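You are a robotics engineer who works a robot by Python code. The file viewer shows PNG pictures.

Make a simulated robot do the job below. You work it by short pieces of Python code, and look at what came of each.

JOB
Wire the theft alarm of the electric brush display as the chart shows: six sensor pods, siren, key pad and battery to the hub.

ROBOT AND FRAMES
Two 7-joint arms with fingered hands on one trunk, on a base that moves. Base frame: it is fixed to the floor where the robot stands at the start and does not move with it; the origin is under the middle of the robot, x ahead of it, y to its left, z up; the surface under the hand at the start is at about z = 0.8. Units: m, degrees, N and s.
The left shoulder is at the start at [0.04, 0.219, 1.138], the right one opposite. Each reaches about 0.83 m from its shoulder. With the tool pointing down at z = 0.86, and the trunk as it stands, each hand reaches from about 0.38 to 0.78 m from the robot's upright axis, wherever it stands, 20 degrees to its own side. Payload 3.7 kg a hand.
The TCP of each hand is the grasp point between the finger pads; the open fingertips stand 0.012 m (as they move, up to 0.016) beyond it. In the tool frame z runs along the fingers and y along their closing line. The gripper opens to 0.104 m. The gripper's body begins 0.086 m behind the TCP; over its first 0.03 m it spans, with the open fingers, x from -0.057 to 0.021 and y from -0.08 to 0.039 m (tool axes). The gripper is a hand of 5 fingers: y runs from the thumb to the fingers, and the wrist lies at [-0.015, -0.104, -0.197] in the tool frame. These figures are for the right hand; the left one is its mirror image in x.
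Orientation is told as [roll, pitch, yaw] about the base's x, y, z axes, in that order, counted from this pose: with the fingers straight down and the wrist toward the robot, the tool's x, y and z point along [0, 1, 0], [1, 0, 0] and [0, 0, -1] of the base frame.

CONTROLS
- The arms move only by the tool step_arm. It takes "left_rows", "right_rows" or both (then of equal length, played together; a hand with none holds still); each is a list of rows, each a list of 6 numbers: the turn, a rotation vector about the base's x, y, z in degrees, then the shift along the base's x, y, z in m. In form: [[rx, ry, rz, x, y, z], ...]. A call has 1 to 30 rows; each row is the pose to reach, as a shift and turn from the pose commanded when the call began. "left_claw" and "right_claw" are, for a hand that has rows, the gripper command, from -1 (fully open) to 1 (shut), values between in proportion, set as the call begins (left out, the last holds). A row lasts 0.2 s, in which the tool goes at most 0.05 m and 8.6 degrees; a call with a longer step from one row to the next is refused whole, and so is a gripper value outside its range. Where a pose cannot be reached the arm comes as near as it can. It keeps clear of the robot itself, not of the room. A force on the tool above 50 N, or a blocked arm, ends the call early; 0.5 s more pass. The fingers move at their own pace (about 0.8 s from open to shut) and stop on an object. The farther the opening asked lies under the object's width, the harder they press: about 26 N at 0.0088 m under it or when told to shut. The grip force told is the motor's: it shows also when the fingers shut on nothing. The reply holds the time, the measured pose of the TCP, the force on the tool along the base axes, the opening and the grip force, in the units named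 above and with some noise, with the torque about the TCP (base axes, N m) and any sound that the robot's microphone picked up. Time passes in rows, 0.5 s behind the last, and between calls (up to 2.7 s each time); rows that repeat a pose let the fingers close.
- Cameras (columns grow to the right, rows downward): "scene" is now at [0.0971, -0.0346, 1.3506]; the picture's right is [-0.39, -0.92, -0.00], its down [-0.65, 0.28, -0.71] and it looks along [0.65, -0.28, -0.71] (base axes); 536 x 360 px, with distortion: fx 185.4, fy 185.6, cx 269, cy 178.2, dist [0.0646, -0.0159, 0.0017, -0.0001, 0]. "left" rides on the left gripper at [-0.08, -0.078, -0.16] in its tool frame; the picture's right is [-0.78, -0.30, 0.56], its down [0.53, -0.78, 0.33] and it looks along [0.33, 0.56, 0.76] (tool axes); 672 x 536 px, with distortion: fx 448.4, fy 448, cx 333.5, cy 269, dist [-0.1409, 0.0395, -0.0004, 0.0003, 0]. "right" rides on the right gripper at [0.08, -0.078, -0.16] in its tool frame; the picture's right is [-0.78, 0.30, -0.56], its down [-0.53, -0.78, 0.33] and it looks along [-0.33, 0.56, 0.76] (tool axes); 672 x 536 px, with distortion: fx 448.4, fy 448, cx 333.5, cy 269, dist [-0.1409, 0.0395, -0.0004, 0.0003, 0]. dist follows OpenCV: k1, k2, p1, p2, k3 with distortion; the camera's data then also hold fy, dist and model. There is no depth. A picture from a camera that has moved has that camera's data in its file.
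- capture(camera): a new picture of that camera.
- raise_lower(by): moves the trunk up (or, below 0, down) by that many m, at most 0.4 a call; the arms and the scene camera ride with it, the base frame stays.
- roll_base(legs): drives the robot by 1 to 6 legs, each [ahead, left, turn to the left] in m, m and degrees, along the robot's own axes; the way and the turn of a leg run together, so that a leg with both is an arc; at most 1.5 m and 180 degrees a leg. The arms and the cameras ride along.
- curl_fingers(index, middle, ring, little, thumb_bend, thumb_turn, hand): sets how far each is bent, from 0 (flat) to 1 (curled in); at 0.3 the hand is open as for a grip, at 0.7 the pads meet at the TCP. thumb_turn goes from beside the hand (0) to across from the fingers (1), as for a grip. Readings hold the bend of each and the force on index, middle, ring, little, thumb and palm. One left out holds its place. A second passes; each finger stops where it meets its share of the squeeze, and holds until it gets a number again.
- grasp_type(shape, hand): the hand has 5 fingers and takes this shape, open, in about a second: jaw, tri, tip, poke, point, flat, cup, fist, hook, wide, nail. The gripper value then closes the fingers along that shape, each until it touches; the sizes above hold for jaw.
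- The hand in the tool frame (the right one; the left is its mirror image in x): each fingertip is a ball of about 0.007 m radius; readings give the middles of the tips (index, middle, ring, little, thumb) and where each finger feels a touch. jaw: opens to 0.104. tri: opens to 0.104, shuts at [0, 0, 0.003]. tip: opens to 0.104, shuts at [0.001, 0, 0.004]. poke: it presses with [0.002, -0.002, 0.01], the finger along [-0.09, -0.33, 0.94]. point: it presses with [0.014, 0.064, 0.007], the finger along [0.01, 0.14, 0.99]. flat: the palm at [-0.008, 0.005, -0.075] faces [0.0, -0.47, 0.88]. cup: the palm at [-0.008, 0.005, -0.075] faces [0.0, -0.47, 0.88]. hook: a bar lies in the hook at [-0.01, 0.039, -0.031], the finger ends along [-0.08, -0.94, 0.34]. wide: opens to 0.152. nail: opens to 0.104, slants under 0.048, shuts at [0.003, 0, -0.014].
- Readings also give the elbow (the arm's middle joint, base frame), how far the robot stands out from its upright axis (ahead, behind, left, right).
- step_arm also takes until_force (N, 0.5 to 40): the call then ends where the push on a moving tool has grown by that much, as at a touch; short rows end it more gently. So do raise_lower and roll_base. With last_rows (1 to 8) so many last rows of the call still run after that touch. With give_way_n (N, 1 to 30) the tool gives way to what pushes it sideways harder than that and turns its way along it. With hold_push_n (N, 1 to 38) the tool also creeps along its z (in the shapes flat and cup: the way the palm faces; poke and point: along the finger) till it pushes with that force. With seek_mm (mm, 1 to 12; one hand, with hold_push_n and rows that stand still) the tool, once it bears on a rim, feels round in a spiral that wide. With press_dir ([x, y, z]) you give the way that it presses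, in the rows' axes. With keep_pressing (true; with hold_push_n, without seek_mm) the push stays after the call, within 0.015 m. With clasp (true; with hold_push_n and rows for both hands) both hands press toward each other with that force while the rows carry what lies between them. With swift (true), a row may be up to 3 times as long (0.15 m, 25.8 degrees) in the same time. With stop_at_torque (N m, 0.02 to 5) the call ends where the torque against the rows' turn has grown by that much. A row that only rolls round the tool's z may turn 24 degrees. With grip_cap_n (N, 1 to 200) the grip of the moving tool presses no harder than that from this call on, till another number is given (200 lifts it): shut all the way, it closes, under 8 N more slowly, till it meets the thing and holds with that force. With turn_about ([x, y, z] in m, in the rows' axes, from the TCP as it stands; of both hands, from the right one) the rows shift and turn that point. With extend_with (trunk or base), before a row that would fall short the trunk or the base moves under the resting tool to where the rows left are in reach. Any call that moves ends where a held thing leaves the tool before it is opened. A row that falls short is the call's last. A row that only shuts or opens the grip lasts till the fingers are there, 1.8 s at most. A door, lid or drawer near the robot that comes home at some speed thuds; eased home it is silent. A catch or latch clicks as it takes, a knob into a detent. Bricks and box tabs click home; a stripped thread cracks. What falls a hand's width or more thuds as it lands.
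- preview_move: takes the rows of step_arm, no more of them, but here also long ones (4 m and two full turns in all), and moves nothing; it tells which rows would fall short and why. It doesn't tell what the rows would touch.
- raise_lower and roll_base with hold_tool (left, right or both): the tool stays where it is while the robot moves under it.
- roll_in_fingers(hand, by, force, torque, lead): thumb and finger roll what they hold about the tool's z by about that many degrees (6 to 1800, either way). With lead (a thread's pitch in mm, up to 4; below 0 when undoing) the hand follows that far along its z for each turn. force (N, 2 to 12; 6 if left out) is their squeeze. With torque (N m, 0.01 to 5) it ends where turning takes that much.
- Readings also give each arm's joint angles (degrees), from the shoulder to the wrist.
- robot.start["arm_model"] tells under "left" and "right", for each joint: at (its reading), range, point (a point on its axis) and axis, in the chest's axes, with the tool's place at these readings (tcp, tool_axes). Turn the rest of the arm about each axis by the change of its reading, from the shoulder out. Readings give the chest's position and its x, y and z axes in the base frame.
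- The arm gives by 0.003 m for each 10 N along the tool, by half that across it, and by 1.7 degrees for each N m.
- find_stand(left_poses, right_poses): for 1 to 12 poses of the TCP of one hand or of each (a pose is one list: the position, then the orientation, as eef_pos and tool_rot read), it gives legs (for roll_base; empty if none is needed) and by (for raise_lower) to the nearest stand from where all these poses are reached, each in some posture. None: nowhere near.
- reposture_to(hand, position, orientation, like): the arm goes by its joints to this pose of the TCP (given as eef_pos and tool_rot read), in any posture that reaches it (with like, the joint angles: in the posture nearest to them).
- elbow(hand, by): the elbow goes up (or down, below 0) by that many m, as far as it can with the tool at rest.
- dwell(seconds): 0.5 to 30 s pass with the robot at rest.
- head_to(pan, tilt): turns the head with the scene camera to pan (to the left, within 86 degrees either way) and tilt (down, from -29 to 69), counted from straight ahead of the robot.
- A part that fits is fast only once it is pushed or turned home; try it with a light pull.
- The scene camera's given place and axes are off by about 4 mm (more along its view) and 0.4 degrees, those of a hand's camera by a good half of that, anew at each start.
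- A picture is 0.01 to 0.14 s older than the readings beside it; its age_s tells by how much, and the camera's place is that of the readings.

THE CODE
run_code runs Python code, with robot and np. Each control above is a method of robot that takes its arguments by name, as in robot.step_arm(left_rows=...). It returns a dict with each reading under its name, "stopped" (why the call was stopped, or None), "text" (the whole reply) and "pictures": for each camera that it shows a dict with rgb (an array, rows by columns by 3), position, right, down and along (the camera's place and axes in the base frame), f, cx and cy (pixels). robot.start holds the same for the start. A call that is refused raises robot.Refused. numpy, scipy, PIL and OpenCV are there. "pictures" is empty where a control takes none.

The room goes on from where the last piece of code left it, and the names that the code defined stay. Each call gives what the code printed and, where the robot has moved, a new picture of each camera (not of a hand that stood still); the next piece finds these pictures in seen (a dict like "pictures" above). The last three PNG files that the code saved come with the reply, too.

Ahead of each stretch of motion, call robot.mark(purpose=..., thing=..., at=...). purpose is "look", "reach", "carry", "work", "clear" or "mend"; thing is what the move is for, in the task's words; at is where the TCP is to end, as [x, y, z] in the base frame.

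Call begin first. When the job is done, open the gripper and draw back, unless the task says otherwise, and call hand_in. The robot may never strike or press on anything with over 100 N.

Request:
begin()

```text
The code runs in /workdir/runs/start0.
time_s: 0.0
left_eef_pos: [0.4922, -0.012, 1.0554]
left_tool_rot: [0.1, 0.1, 0.0]
left_force: [-1.1, -0.4, 0.2]
left_moment: [0.0, 0.02, -0.02]
left_gripper_width: 0.1036
left_grip_force: 0.0
left_shape: jaw
left_bend: [0.3, 0.3, 0.3, 0.3, 0.3, 0.97]
left_finger forces: [0.1, 0.0, 0.0, 0.0, 0.0, 0.0]
left_fingertips: [[-0.0066, 0.058, 0.0027], [0.0114, 0.0579, 0.0046], [0.0276, 0.059, 0.0004], [0.0425, 0.057, -0.0184], [-0.0002, -0.0583, 0.0022]]
left_joint angles: [96.8, 15.9, -76.3, 100.1, 62.0, -98.9, 78.5]
left_elbow: [0.346, 0.2891, 1.1802]
right_eef_pos: [0.2977, -0.3683, 1.1776]
right_tool_rot: [0.0, 0.0, 0.0]
right_force: [-0.3, -0.2, 0.4]
right_moment: [-0.03, 0.03, -0.01]
right_gripper_width: 0.1034
right_grip_force: 0.1
right_shape: jaw
right_bend: [0.3, 0.3, 0.3, 0.3, 0.3, 0.97]
right_finger forces: [0.0, 0.0, 0.0, 0.0, 0.0, 0.0]
right_fingertips: [[0.0062, 0.0578, 0.0029], [-0.011, 0.0589, 0.004], [-0.0274, 0.0587, -0.0005], [-0.0423, 0.0572, -0.0191], [0.0, -0.0588, 0.0018]]
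right_joint angles: [44.1, 103.6, 5.5, 123.5, 108.3, -92.9, 33.7]
right_elbow: [0.0008, -0.527, 1.2088]
trunk travel left (down, up): [-0.375, 0.096]
robot x, y, heading: [0.003, -0.0034, -0.0]
stands out: [0.568, 0.36, 0.346, 0.603]
chest position: [0.0006, -0.0019, 1.137]
chest axes: [[1.0, 0.0, -0.0011], [0.0, 1.0, 0.0018], [0.0011, -0.0018, 1.0]]
head pan, tilt: [-23.1, 44.8]
at 0 s; pictures: scene, right, left
```

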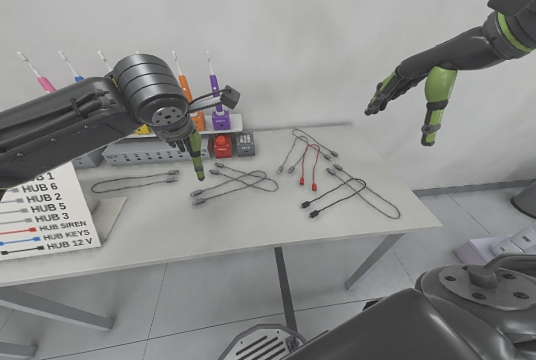

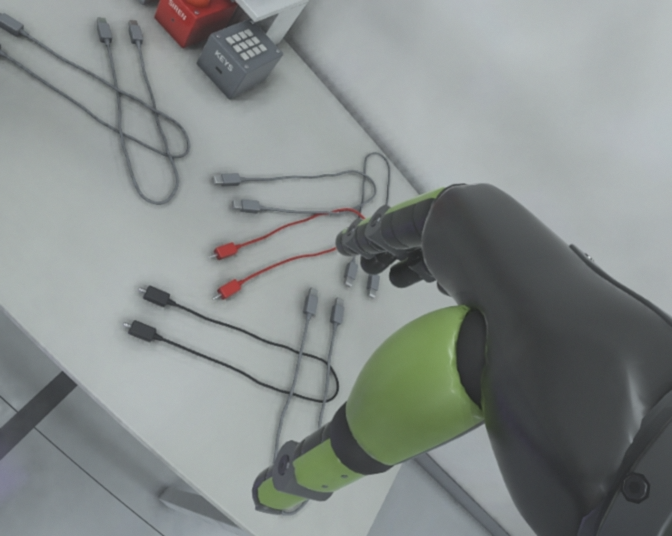

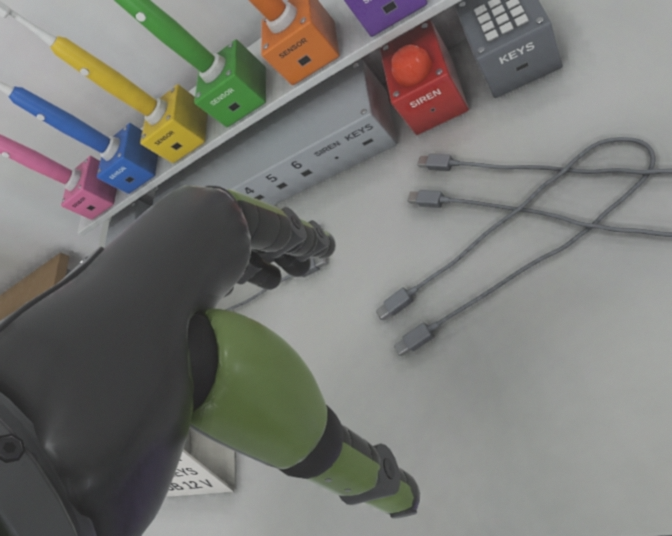

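```python
import numpy as np, cv2, json, os
from PIL import Image
s=robot.start
print(s.keys())
for k,v in s.items():
    if k not in('pictures','text'): print(k, v)
for c,p in s['pictures'].items():
    print(c,{k:(v if k!='rgb' else v.shape) for k,v in p.items()})
def up(rgb,name,box=None,k=3):
    im=Image.fromarray(rgb)
    if box: im=im.crop(box)
    im=im.resize((int(im.width*k),int(im.height*k)),Image.LANCZOS); im.save(name)
up(s['pictures']['scene']['rgb'],'a.png',None,3)
print(os.getcwd(), os.listdir('.'))
print([m for m in dir(robot) if not m.startswith('_')])
```

```text
dict_keys(['stopped', 'text', 'time_s', 'left_eef_pos', 'left_tool_rot', 'left_force', 'left_moment', 'left_gripper_width', 'left_grip_force', 'left_shape', 'left_bend', 'left_finger forces', 'left_fingertips', 'left_joint angles', 'left_elbow', 'right_eef_pos', 'right_tool_rot', 'right_force', 'right_moment', 'right_gripper_width', 'right_grip_force', 'right_shape', 'right_bend', 'right_finger forces', 'right_fingertips', 'right_joint angles', 'right_elbow', 'trunk travel left (down, up)', 'robot x, y, heading', 'stands out', 'chest position', 'chest axes', 'head pan, tilt', 'pictures', 'arm_model'])
stopped None
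time_s 0.0
left_eef_pos [0.4922, -0.012, 1.0554]
left_tool_rot [0.1, 0.1, 0.0]
left_force [-1.1, -0.4, 0.2]
left_moment [0.0, 0.02, -0.02]
left_gripper_width 0.1036
left_grip_force 0.0
left_shape jaw
left_bend [0.3, 0.3, 0.3, 0.3, 0.3, 0.97]
left_finger forces [0.1, 0.0, 0.0, 0.0, 0.0, 0.0]
left_fingertips [[-0.0066, 0.058, 0.0027], [0.0114, 0.0579, 0.0046], [0.0276, 0.059, 0.0004], [0.0425, 0.057, -0.0184], [-0.0002, -0.0583, 0.0022]]
left_joint angles [96.8, 15.9, -76.3, 100.1, 62.0, -98.9, 78.5]
left_elbow [0.346, 0.2891, 1.1802]
right_eef_pos [0.2977, -0.3683, 1.1776]
right_tool_rot [0.0, 0.0, 0.0]
right_force [-0.3, -0.2, 0.4]
right_moment [-0.03, 0.03, -0.01]
right_gripper_width 0.1034
right_grip_force 0.1
right_shape jaw
right_bend [0.3, 0.3, 0.3, 0.3, 0.3, 0.97]
right_finger forces [0.0, 0.0, 0.0, 0.0, 0.0, 0.0]
right_fingertips [[0.0062, 0.0578, 0.0029], [-0.011, 0.0589, 0.004], [-0.0274, 0.0587, -0.0005], [-0.0423, 0.0572, -0.0191], [0.0, -0.0588, 0.0018]]
right_joint angles [44.1, 103.6, 5.5, 123.5, 108.3, -92.9, 33.7]
right_elbow [0.0008, -0.527, 1.2088]
trunk travel left (down, up) [-0.375, 0.096]
robot x, y, heading [0.003, -0.0034, -0.0]
stands out [0.568, 0.36, 0.346, 0.603]
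chest position [0.0006, -0.0019, 1.137]
chest axes [[1.0, 0.0, -0.0011], [0.0, 1.0, 0.0018], [0.0011, -0.0018, 1.0]]
head pan, tilt [-23.1, 44.8]
arm_model {'left': {'at': [96.76, 15.89, -76.33, 100.11, 61.98, -98.86, 78.54], 'range': [[-66.0, 170.0], [-23.0, 147.0], [-147.0, 147.0], [2.0, 144.0], [-164.0, 164.0], [-115.0, 115.0], [-172.0, 172.0]], 'point': [[0.0388, 0.1526, 0.0004], [0.0388, 0.2212, 0.0002], [0.1297, 0.2472, 0.0111], [0.3465, 0.2894, 0.0417], [0.3722, 0.2008, 0.0677], [0.385, 0.0082, 0.1163], [0.4182, 0.0081, 0.0723]], 'axis': [[0.0, -1.0, 0.0018], [-0.1188, 0.0018, 0.9929], [-0.955, -0.2739, -0.1138], [0.1797, -0.229, -0.9567], [-0.0646, 0.9677, -0.2438], [-0.7822, -0.2009, -0.5898], [-0.6023, 0.0017, 0.7982]], 'slides': [False, False, False, False, False, False, False], 'tcp': [0.4896, -0.0073, -0.0809], 'tool_axes': [[-0.0007, 1.0, -0.0026], [1.0, 0.0007, 0.0007], [0.0007, -0.0026, -1.0]]}, 'right': {'at': [44.07, 103.63, 5.5, 123.5, 108.26, -92.89, 33.73], 'range': [[-66.0, 170.0], [-23.0, 147.0], [-147.0, 147.0], [2.0, 144.0], [-164.0, 164.0], [-115.0, 115.0], [-172.0, 172.0]], 'point': [[0.0388, -0.1486, 0.0009], [0.0388, -0.2171, 0.001], [0.0232, -0.3096, 0.0173], [-0.0002, -0.5248, 0.0704], [0.0635, -0.4886, 0.1322], [0.1893, -0.3779, 0.2396], [0.2225, -0.378, 0.1957]], 'axis': [[0.0, -1.0, 0.0018], [-0.7178, -0.0012, -0.6963], [-0.164, -0.9716, 0.1708], [-0.7424, 0.2356, 0.6272], [0.6322, 0.5562, 0.5394], [0.4432, -0.8306, 0.337], [0.6028, -0.0021, -0.7979]], 'slides': [False, False, False, False, False, False, False], 'tcp': [0.294, -0.3634, 0.0424], 'tool_axes': [[-0.0002, 1.0, -0.0027], [1.0, 0.0002, 0.0012], [0.0012, -0.0027, -1.0]]}}
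scene {'position': array([ 0.0971, -0.0346,  1.3506]), 'right': array([-0.3917, -0.9201, -0.0012]), 'down': array([-0.6495,  0.2775, -0.7079]), 'along': array([ 0.6517, -0.2765, -0.7063]), 'f': 185.4, 'cx': 269.0, 'cy': 178.2, 'fy': 185.6, 'dist': array([ 0.0646, -0.0159,  0.0017, -0.0001,  0.    ]), 'model': 'radial', 'age_s': 0.095, 'rgb': (360, 536, 3)}
right {'position': array([ 0.2191, -0.2871,  1.3377]), 'right': array([ 0.2979, -0.7756,  0.5565]), 'down': array([-0.7761, -0.5362, -0.3319]), 'along': array([ 0.5558, -0.3331, -0.7617]), 'f': 448.4, 'cx': 333.5, 'cy': 269.0, 'fy': 448.0, 'dist': array([-0.1409,  0.0395, -0.0004,  0.0003,  0.    ]), 'model': 'radial', 'age_s': 0.089, 'rgb': (536, 672, 3)}
left {'position': array([ 0.4145, -0.0907,  1.2151]), 'right': array([-0.2963, -0.7765, -0.5562]), 'down': array([-0.7784,  0.5338, -0.3305]), 'along': array([ 0.5536,  0.3349, -0.7625]), 'f': 448.4, 'cx': 333.5, 'cy': 269.0, 'fy': 448.0, 'dist': array([-0.1409,  0.0395, -0.0004,  0.0003,  0.    ]), 'model': 'radial', 'age_s': 0.106, 'rgb': (536, 672, 3)}
/workdir/runs/start0 ['now.json', '.link', '.new', 'a.png', '.mark', '.shown', 'printed.txt', 'pics']
['Refused', 'start']
at 0 s; pictures: a.png
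```

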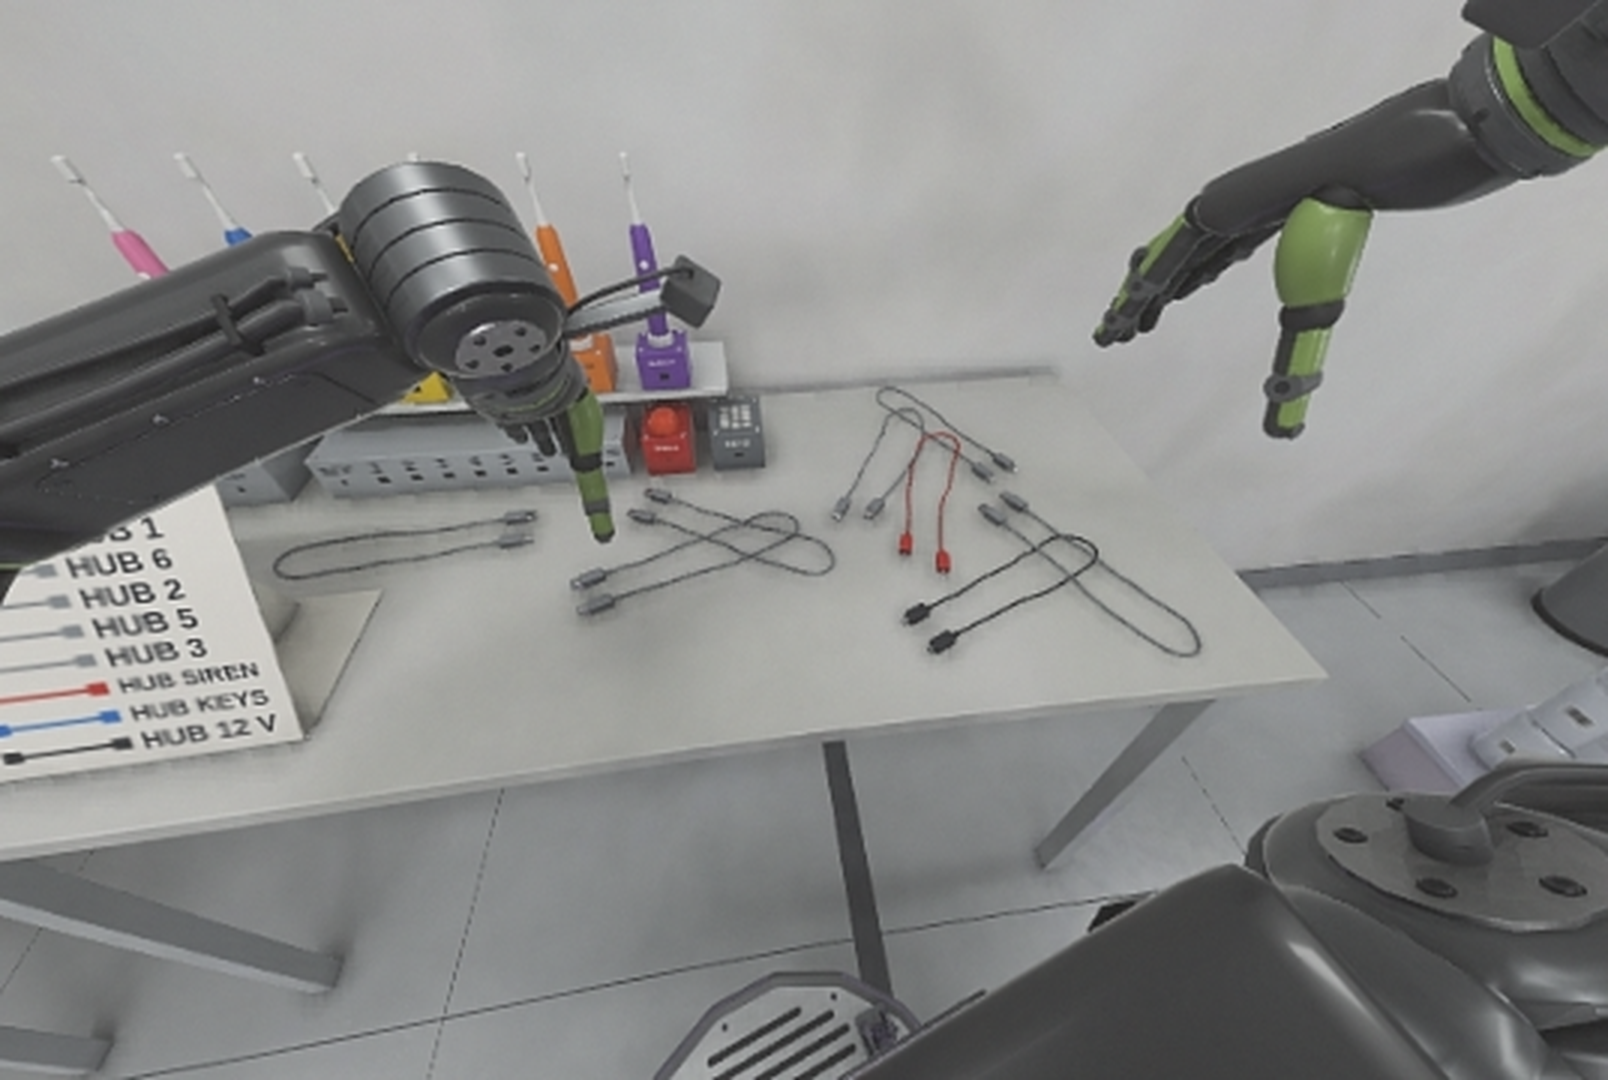

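```python
up(s['pictures']['left']['rgb'],'a.png',None,2.2)
up(s['pictures']['right']['rgb'],'b.png',None,2.2)
print(s['text'])
print(os.listdir('pics'))
```

```text
time_s: 0.0
left_eef_pos: [0.4922, -0.012, 1.0554]
left_tool_rot: [0.1, 0.1, 0.0]
left_force: [-1.1, -0.4, 0.2]
left_moment: [0.0, 0.02, -0.02]
left_gripper_width: 0.1036
left_grip_force: 0.0
left_shape: jaw
left_bend: [0.3, 0.3, 0.3, 0.3, 0.3, 0.97]
left_finger forces: [0.1, 0.0, 0.0, 0.0, 0.0, 0.0]
left_fingertips: [[-0.0066, 0.058, 0.0027], [0.0114, 0.0579, 0.0046], [0.0276, 0.059, 0.0004], [0.0425, 0.057, -0.0184], [-0.0002, -0.0583, 0.0022]]
left_joint angles: [96.8, 15.9, -76.3, 100.1, 62.0, -98.9, 78.5]
left_elbow: [0.346, 0.2891, 1.1802]
right_eef_pos: [0.2977, -0.3683, 1.1776]
right_tool_rot: [0.0, 0.0, 0.0]
right_force: [-0.3, -0.2, 0.4]
right_moment: [-0.03, 0.03, -0.01]
right_gripper_width: 0.1034
right_grip_force: 0.1
right_shape: jaw
right_bend: [0.3, 0.3, 0.3, 0.3, 0.3, 0.97]
right_finger forces: [0.0, 0.0, 0.0, 0.0, 0.0, 0.0]
right_fingertips: [[0.0062, 0.0578, 0.0029], [-0.011, 0.0589, 0.004], [-0.0274, 0.0587, -0.0005], [-0.0423, 0.0572, -0.0191], [0.0, -0.0588, 0.0018]]
right_joint angles: [44.1, 103.6, 5.5, 123.5, 108.3, -92.9, 33.7]
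right_elbow: [0.0008, -0.527, 1.2088]
trunk travel left (down, up): [-0.375, 0.096]
robot x, y, heading: [0.003, -0.0034, -0.0]
stands out: [0.568, 0.36, 0.346, 0.603]
chest position: [0.0006, -0.0019, 1.137]
chest axes: [[1.0, 0.0, -0.0011], [0.0, 1.0, 0.0018], [0.0011, -0.0018, 1.0]]
head pan, tilt: [-23.1, 44.8]
['001_scene.png', '001_right.png', '000_scene.png', '000_left.json', '001_right.json', '000_left.png', '000_scene.json', '000_right.png', '001_left.png', '001_left.json', '001_scene.json', '000_right.json']
at 0 s; pictures: a.png, b.png
```

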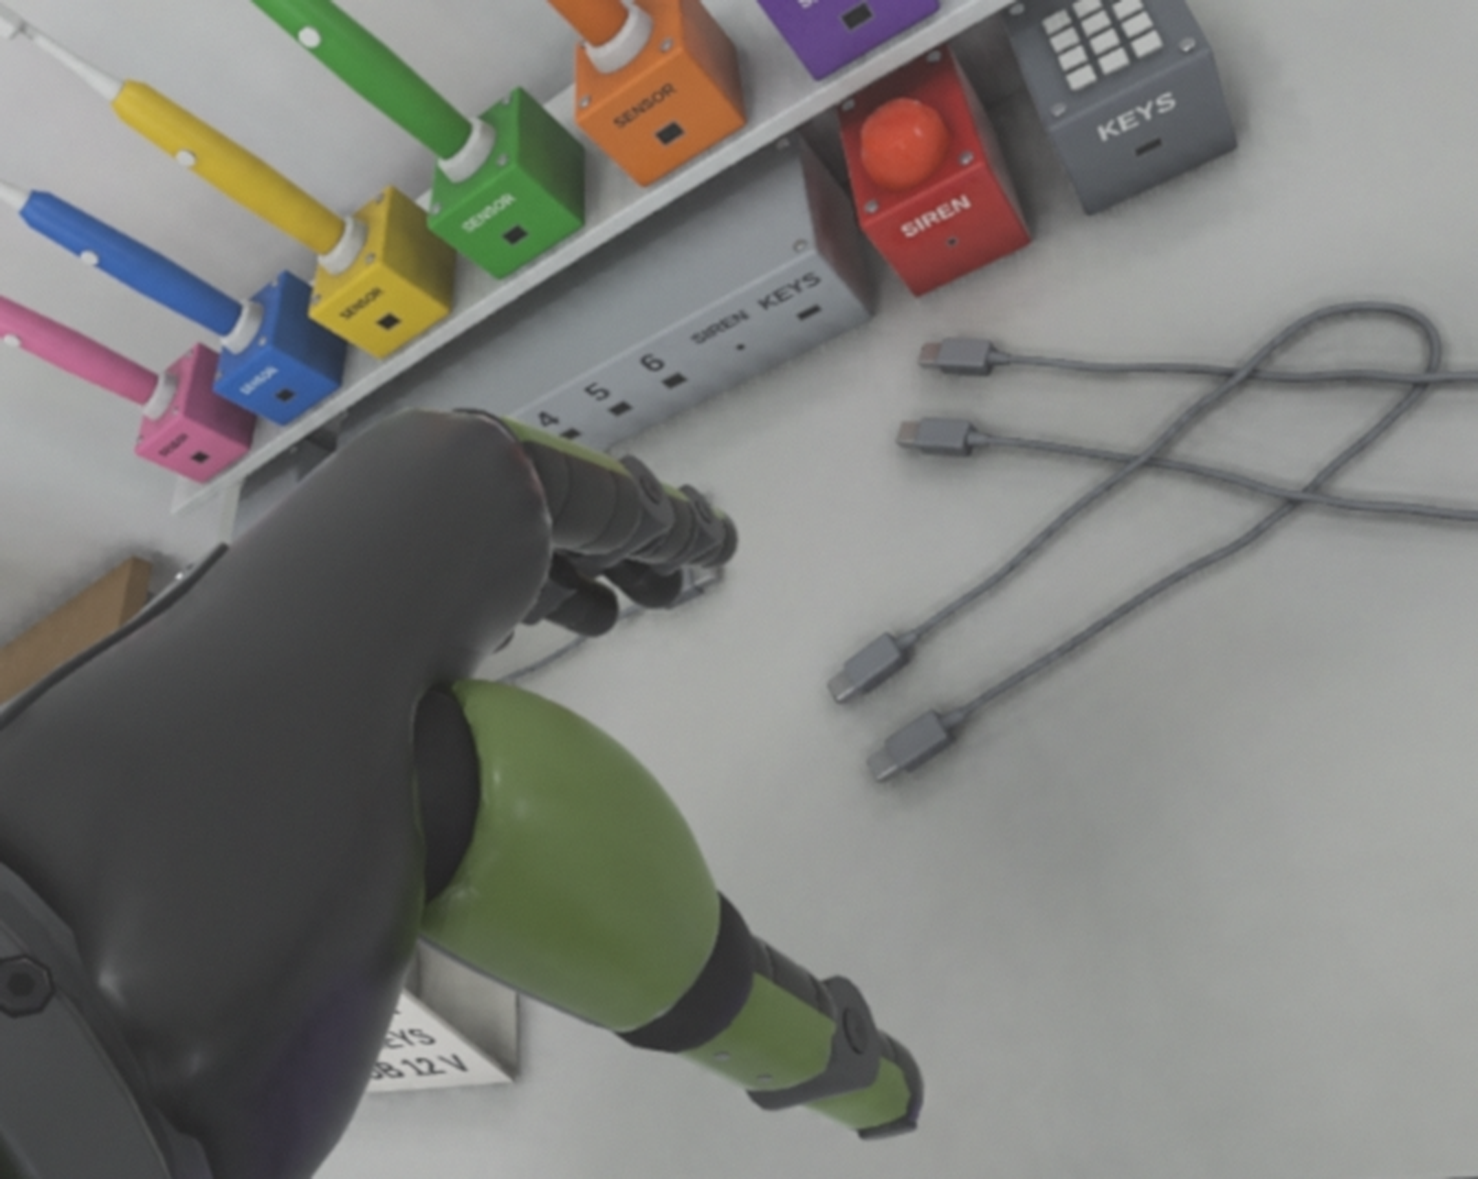

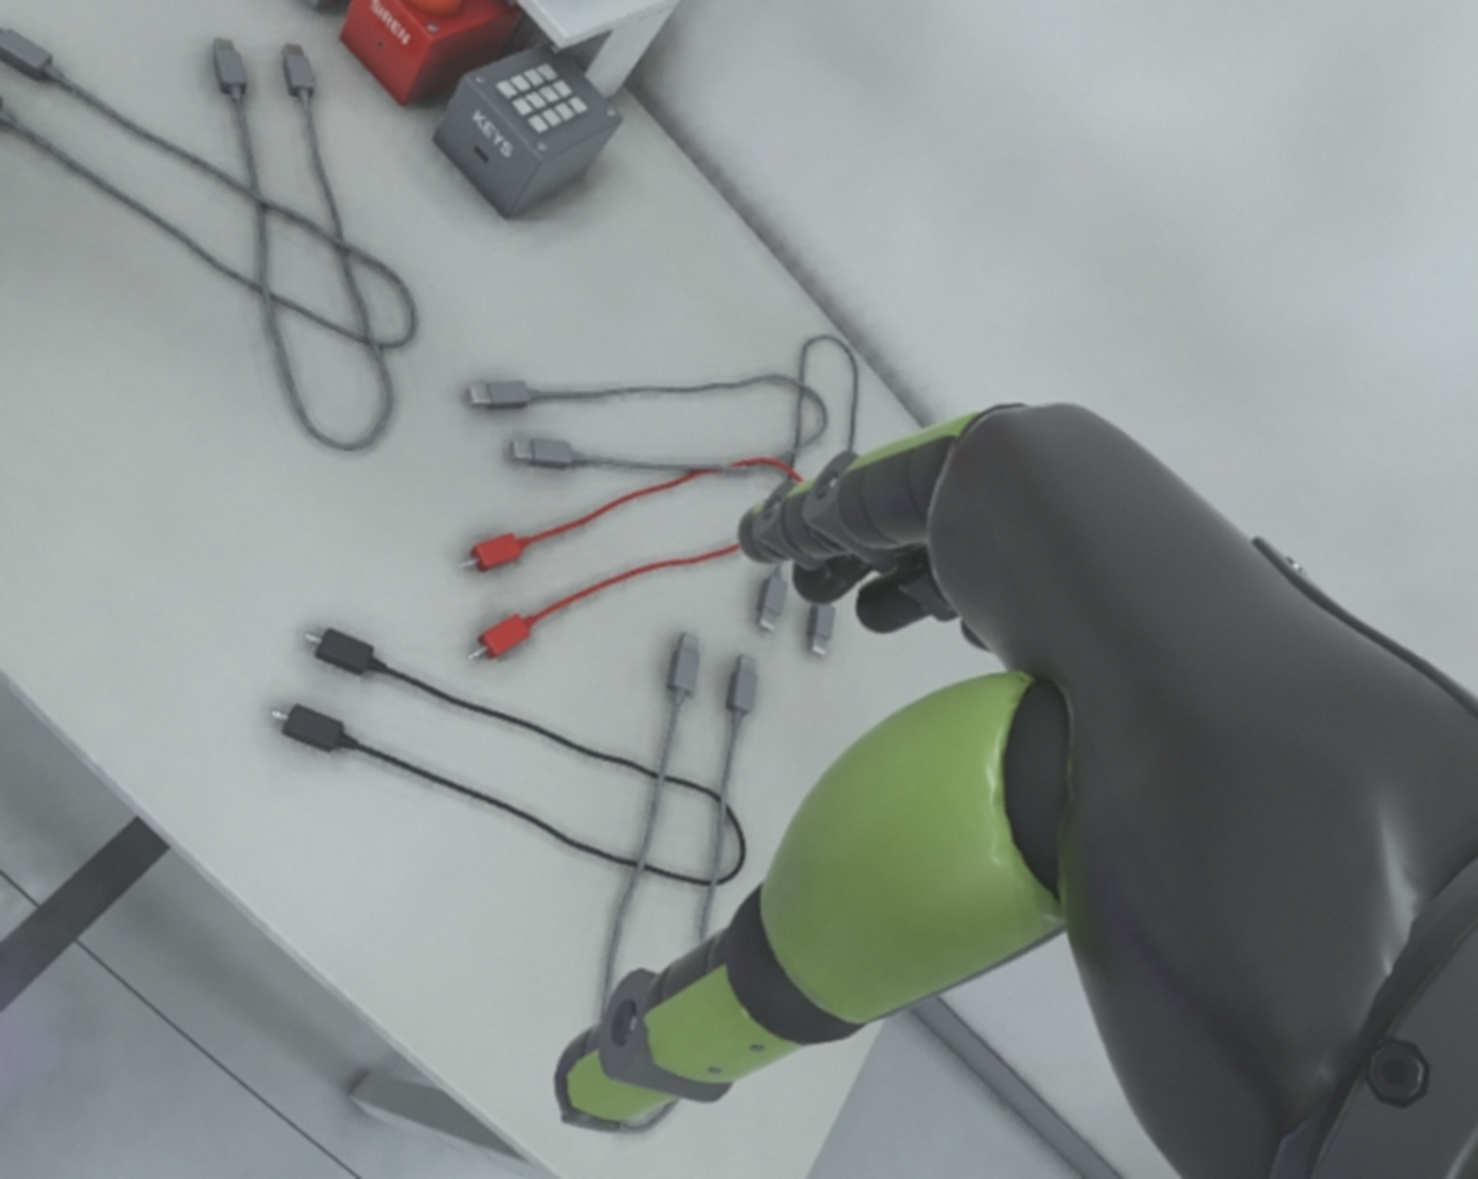

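```python
robot.mark(purpose="look", thing="chart", at=[0.4922,-0.012,1.0554])
r=robot.head_to(pan=25,tilt=40)
print(r['text']); print(r['pictures'].keys())
p=robot.capture(camera='scene'); print(p.keys())
up(p['pictures']['scene']['rgb'],'a.png',None,3)
```

```text
time_s: 1.6
left_eef_pos: [0.492, -0.0121, 1.0551]
left_tool_rot: [0.1, 0.1, 0.0]
left_force: [-0.1, 0.0, 0.5]
left_moment: [0.0, -0.03, 0.0]
left_gripper_width: 0.1036
left_grip_force: 0.2
left_shape: jaw
left_bend: [0.3, 0.3, 0.3, 0.3, 0.3, 0.97]
left_finger forces: [0.0, 0.0, 0.0, 0.0, 0.0, 0.0]
left_fingertips: [[-0.0066, 0.058, 0.0027], [0.0114, 0.0579, 0.0046], [0.0276, 0.059, 0.0004], [0.0425, 0.057, -0.0184], [-0.0002, -0.0583, 0.0022]]
left_joint angles: [96.7, 15.8, -76.3, 100.1, 62.0, -98.9, 78.5]
left_elbow: [0.346, 0.2891, 1.1802]
right_eef_pos: [0.2978, -0.368, 1.1777]
right_tool_rot: [0.1, 0.0, 0.0]
right_force: [-0.3, 1.2, -0.4]
right_moment: [0.02, -0.02, 0.0]
right_gripper_width: 0.1034
right_grip_force: 0.0
right_shape: jaw
right_bend: [0.3, 0.3, 0.3, 0.3, 0.3, 0.97]
right_finger forces: [0.1, 0.0, 0.0, 0.0, 0.0, 0.0]
right_fingertips: [[0.0062, 0.0578, 0.0029], [-0.011, 0.0589, 0.004], [-0.0274, 0.0587, -0.0005], [-0.0423, 0.0572, -0.0191], [0.0, -0.0588, 0.0018]]
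right_joint angles: [43.8, 103.7, 5.7, 123.4, 108.4, -92.8, 33.7]
right_elbow: [0.0028, -0.5281, 1.2102]
trunk travel left (down, up): [-0.375, 0.096]
robot x, y, heading: [0.003, -0.0034, -0.0]
stands out: [0.568, 0.36, 0.345, 0.603]
chest position: [0.0006, -0.0019, 1.137]
chest axes: [[1.0, 0.0, -0.001], [0.0, 1.0, 0.0018], [0.001, -0.0018, 1.0]]
head pan, tilt: [25.0, 39.9]
dict_keys([])
dict_keys(['stopped', 'text', 'taken', 'pictures'])
at 2 s; pictures: scene, a.png
```

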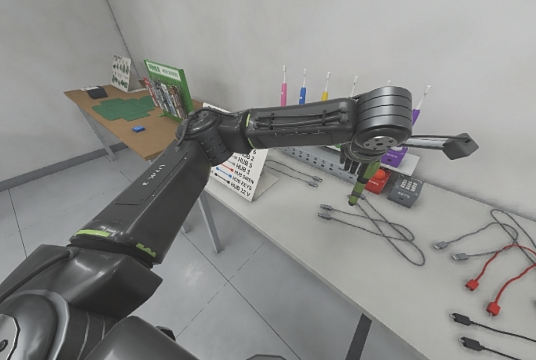

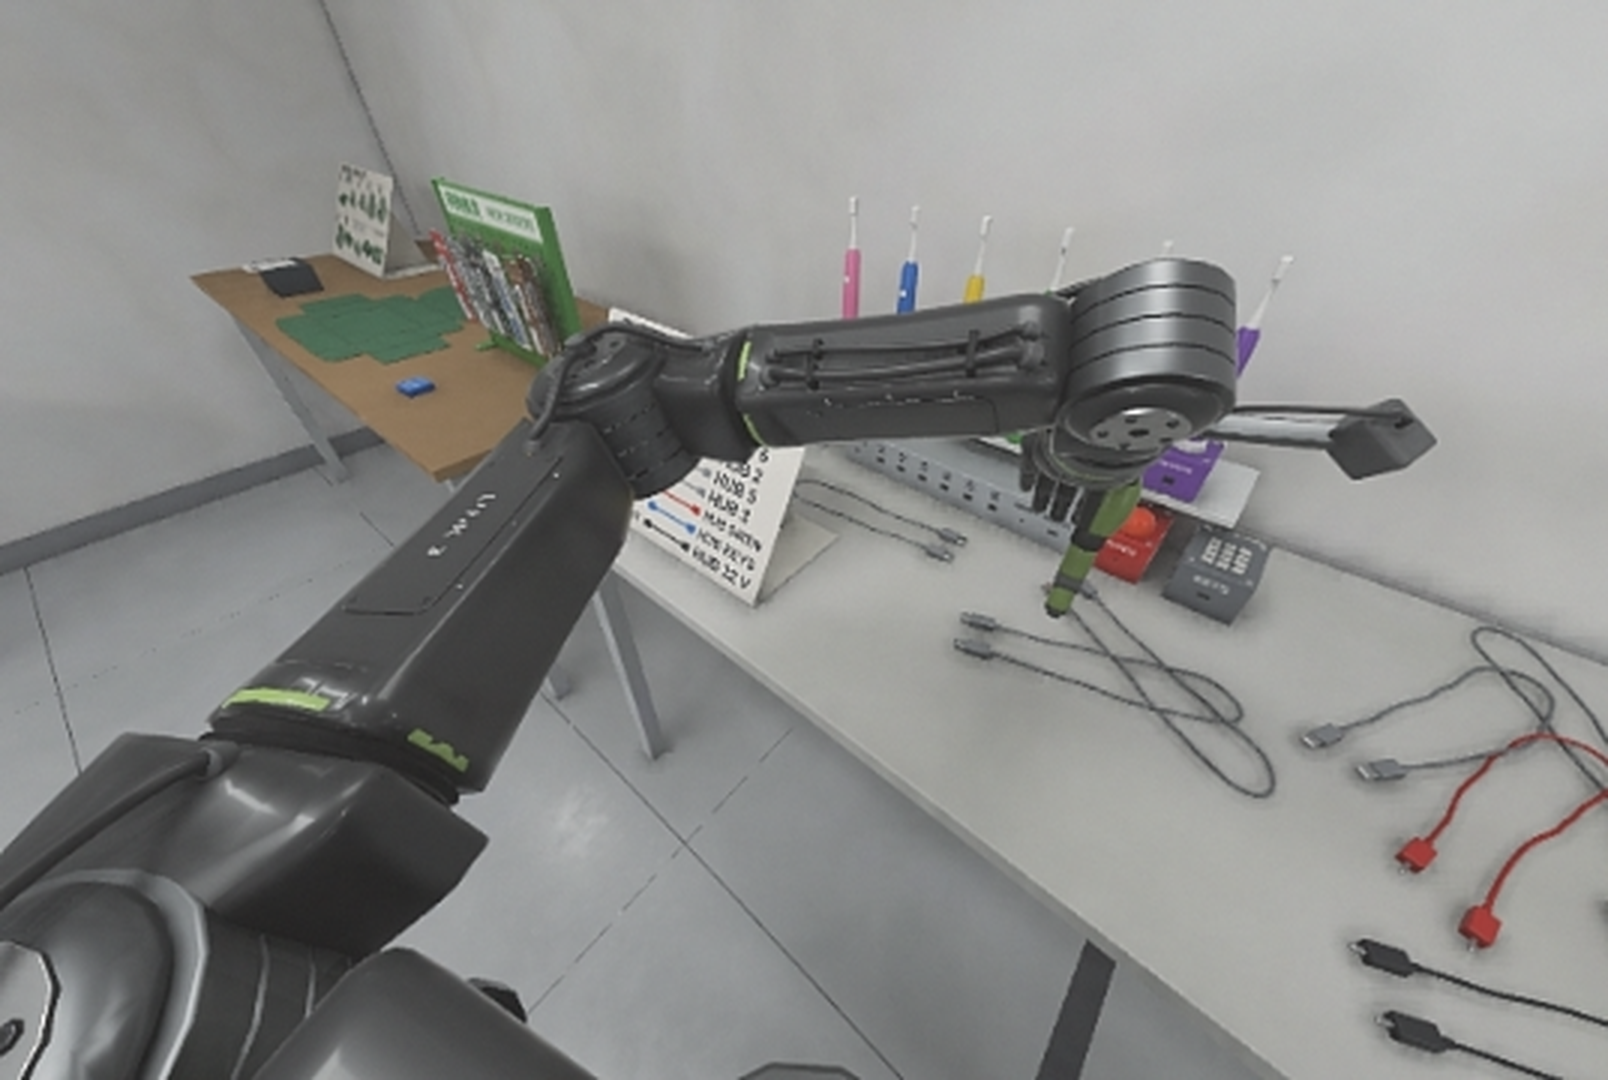

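```python
from scipy.spatial.transform import Rotation as Rot
def Kd(p): return np.array([[p['f'],0,p['cx']],[0,p['fy'],p['cy']],[0,0,1.]]), np.array(p['dist'],float)
def camR(p): return np.array([p['right'],p['down'],p['along']]).T
def ray(p,u,v):
    K,d=Kd(p)
    n=cv2.undistortPointsIter(np.array([[[u,v]]],float),K,d,None,None,(3,50,1e-10))[0,0]
    w=camR(p)@np.array([n[0],n[1],1.]); return np.array(p['position'],float), w/np.linalg.norm(w)
def onz(p,u,v,z):
    o,w=ray(p,u,v); return o+w*(z-o[2])/w[2]
def onplane(p,u,v,p0,n):
    o,w=ray(p,u,v); return o+w*((np.array(p0)-o)@n)/(w@n)
def proj(p,X):
    X=np.atleast_2d(np.array(X,float)); K,d=Kd(p)
    c=(X-np.array(p['position']))@camR(p)
    return cv2.projectPoints(c,np.zeros(3),np.zeros(3),K,d)[0][:,0]
def tri(obs):
    A=np.zeros((3,3));b=np.zeros(3);rs=[]
    for p,u,v in obs:
        o,w=ray(p,u,v);M=np.eye(3)-np.outer(w,w);A+=M;b+=M@o;rs.append((o,M))
    X=np.linalg.solve(A,b); return X,[round(float(np.linalg.norm(M@(X-o))),4) for o,M in rs]
np.set_printoptions(precision=4,suppress=True,linewidth=160)
S0=s['pictures']['scene'];L0=s['pictures']['left'];R0=s['pictures']['right'];S1=p['pictures']['scene']
k=2.2
def f(a,k=2.2): return ((a[0]+.5)/k-.5,(a[1]+.5)/k-.5)
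print('keys socket',tri([(L0,*f((1148,147))),(R0,*f((481,154)))]))
print('siren socket',tri([(L0,*f((952,241))),(R0,*f((380,44)))]))
print('keys corner',tri([(L0,*f((1237,148))),(R0,*f((508,217)))]))
print('keys corner L',tri([(L0,*f((1088,213))),(R0,*f((435,138)))]))
print('plugA',tri([(L0,*f((965,355))),(R0,*f((299,72)))]))
print('plugB',tri([(L0,*f((945,436))),(R0,*f((230,70)))]))
for n,uv in dict(chartBR=(303,738),chartback=(380,592),tabFR=(1325,678),tabBR=(1058,377),tabF=(0,850),loopL=(275,570),hubBL=(335,497),hubBR=(630,475),batBR=(292,500)).items():
    print(n,onz(S0,*f(uv,3),0.8))
```

```text
keys socket (array([ 0.7662, -0.2072,  0.8398]), [0.0013, 0.0013])
siren socket (array([ 0.7908, -0.1084,  0.8423]), [0.0014, 0.0014])
keys corner (array([ 0.7594, -0.2452,  0.8118]), [0.0028, 0.0028])
keys corner L (array([ 0.7784, -0.172 ,  0.8138]), [0.0019, 0.0019])
plugA (array([ 0.7388, -0.0817,  0.8257]), [0.0016, 0.0016])
plugB (array([ 0.7052, -0.0526,  0.8245]), [0.0012, 0.0012])
chartBR [0.5414 0.3237 0.8   ]
chartback [0.7234 0.2759 0.8   ]
tabFR [ 0.1877 -0.678   0.8   ]
tabBR [ 0.8134 -0.8603  0.8   ]
tabF [0.5283 0.5388 0.8   ]
loopL [0.8157 0.3966 0.8   ]
hubBL [0.9494 0.3504 0.8   ]
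hubBR [ 0.8378 -0.0469  0.8   ]
batBR [0.9647 0.4034 0.8   ]
at 2 s; pictures: none, as the robot has not moved
```

```python
import time
RZ0=np.array([[0,1,0],[1,0,0],[0,0,-1.]])
def rpy2R(a): return Rot.from_euler('xyz',a,degrees=True).as_matrix()@RZ0
def R2rpy(R): return Rot.from_matrix(R@RZ0.T).as_euler('xyz',degrees=True)
ST={'r':r}
def upd(r):
    if 'left_eef_pos' in r: ST['r']=r
    return r
def pose(h,r=None):
    r=r or ST['r']; return np.array(r[h+'_eef_pos'],float), rpy2R(r[h+'_tool_rot'])
def rv(Ra,Rb): return np.degrees(Rot.from_matrix(Rb@Ra.T).as_rotvec())
def path_rows(p0,R0,wps,vmax=0.04,wmax=7.5,n=None,blend=0.03):
    # dense polyline through waypoints, corners rounded, eased timing
    P=[p0];Q=[R0]
    for (p1,R1) in wps:
        pa,Ra=P[-1],Q[-1]; w=rv(Ra,R1); m=max(2,int(np.ceil(max(np.linalg.norm(p1-pa)/0.002,np.linalg.norm(w)/0.4))))
        for i in range(1,m+1):
            P.append(pa+(np.array(p1)-pa)*i/m); Q.append(Rot.from_rotvec(np.radians(w)*i/m).as_matrix()@Ra)
    P=np.array(P); q=Rot.from_matrix(np.array(Q)).as_quat()
    for i in range(1,len(q)):
        if q[i]@q[i-1]<0:q[i]=-q[i]
    kk=int(blend/0.002)
    if kk>0 and len(wps)>1:
        P2=P.copy();q2=q.copy()
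        for i in range(len(P)):
            a=min(kk,i,len(P)-1-i); P2[i]=P[i-a:i+a+1].mean(0); q2[i]=q[i-a:i+a+1].mean(0)
        P=P2;q=q2/np.linalg.norm(q2,axis=1)[:,None]
    RR=Rot.from_quat(q)
    ds=np.maximum(np.linalg.norm(np.diff(P,axis=0),axis=1)/vmax,np.degrees((RR[1:]*RR[:-1].inv()).magnitude())/wmax)+1e-9
    S=np.r_[0,np.cumsum(ds)];T=S[-1]
    N=n or max(2,int(np.ceil(T+2)))
    ta=min(2.0,N/2)
    def prof(t):
        v=1/(N-ta)
        if t<ta: return v*t*t/(2*ta)
        if t>N-ta: return 1-v*(N-t)**2/(2*ta)
        return v*(t-ta/2)
    rows=[]
    for i in range(1,N+1):
        x=prof(i)*T
        pp=np.array([np.interp(x,S,P[:,j]) for j in range(3)]); qq=np.array([np.interp(x,S,q[:,j]) for j in range(4)])
        rows.append([*rv(R0,Rot.from_quat(qq).as_matrix()),*(pp-p0)])
    return [[float(a) for a in r_] for r_ in rows]
def brief(r,h):
    print(' t',r.get('time_s'),'stop:',r['stopped'],'|',h,r[h+'_eef_pos'],r[h+'_tool_rot'],'F',r[h+'_force'],'M',r[h+'_moment'],'w',r[h+'_gripper_width'],'gf',r[h+'_grip_force'],'ff',r[h+'_finger forces'],'q',r[h+'_joint angles'])
    known=('time_s','left_','right_','trunk travel','robot x','stands out','chest ','head pan')
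    for l in r['text'].split('\n'):
        if not l.startswith(known) or 'mean' in l or 'touch' in l: print('   >',l)
p0,Rr=pose('left')
rows=path_rows(p0,Rr,[(np.array([0.30,0.34,1.17]),rpy2R([0,0,0]))])
print(len(rows)); print(robot.preview_move(left_rows=rows)['text'])
robot.mark(purpose="look", thing="chart", at=[0.30,0.34,1.17])
r=upd(robot.step_arm(left_rows=rows)); brief(r,'left'); print(r['pictures'].keys())
S2=robot.capture(camera='scene')['pictures']['scene']; L2=robot.capture(camera='left')['pictures']['left']
up(S2['rgb'],'a.png',None,3); up(L2['rgb'],'b.png',None,2.2)
```

```text
13
every row is in reach
left fingertips at the last pose, as now bent (base frame): [[0.357, 0.336, 1.168], [0.358, 0.353, 1.167], [0.359, 0.37, 1.171], [0.356, 0.385, 1.19], [0.24, 0.342, 1.169]]
 t 4.7 stop: None | left [0.2993, 0.3402, 1.1703] [-0.1, -0.3, 0.0] F [0.0, -0.1, -0.2] M [0.02, -0.03, 0.0] w 0.1037 gf 0.1 ff [0.0, 0.1, 0.1, 0.0, 0.1, 0.0] q [107.1, 84.4, -49.3, 127.0, 101.3, -107.5, 43.6]
   > left joints allow a turn about the tool's z of: [110.0, -20.0]
dict_keys([])
at 5 s; pictures: scene, left, a.png, b.png
```

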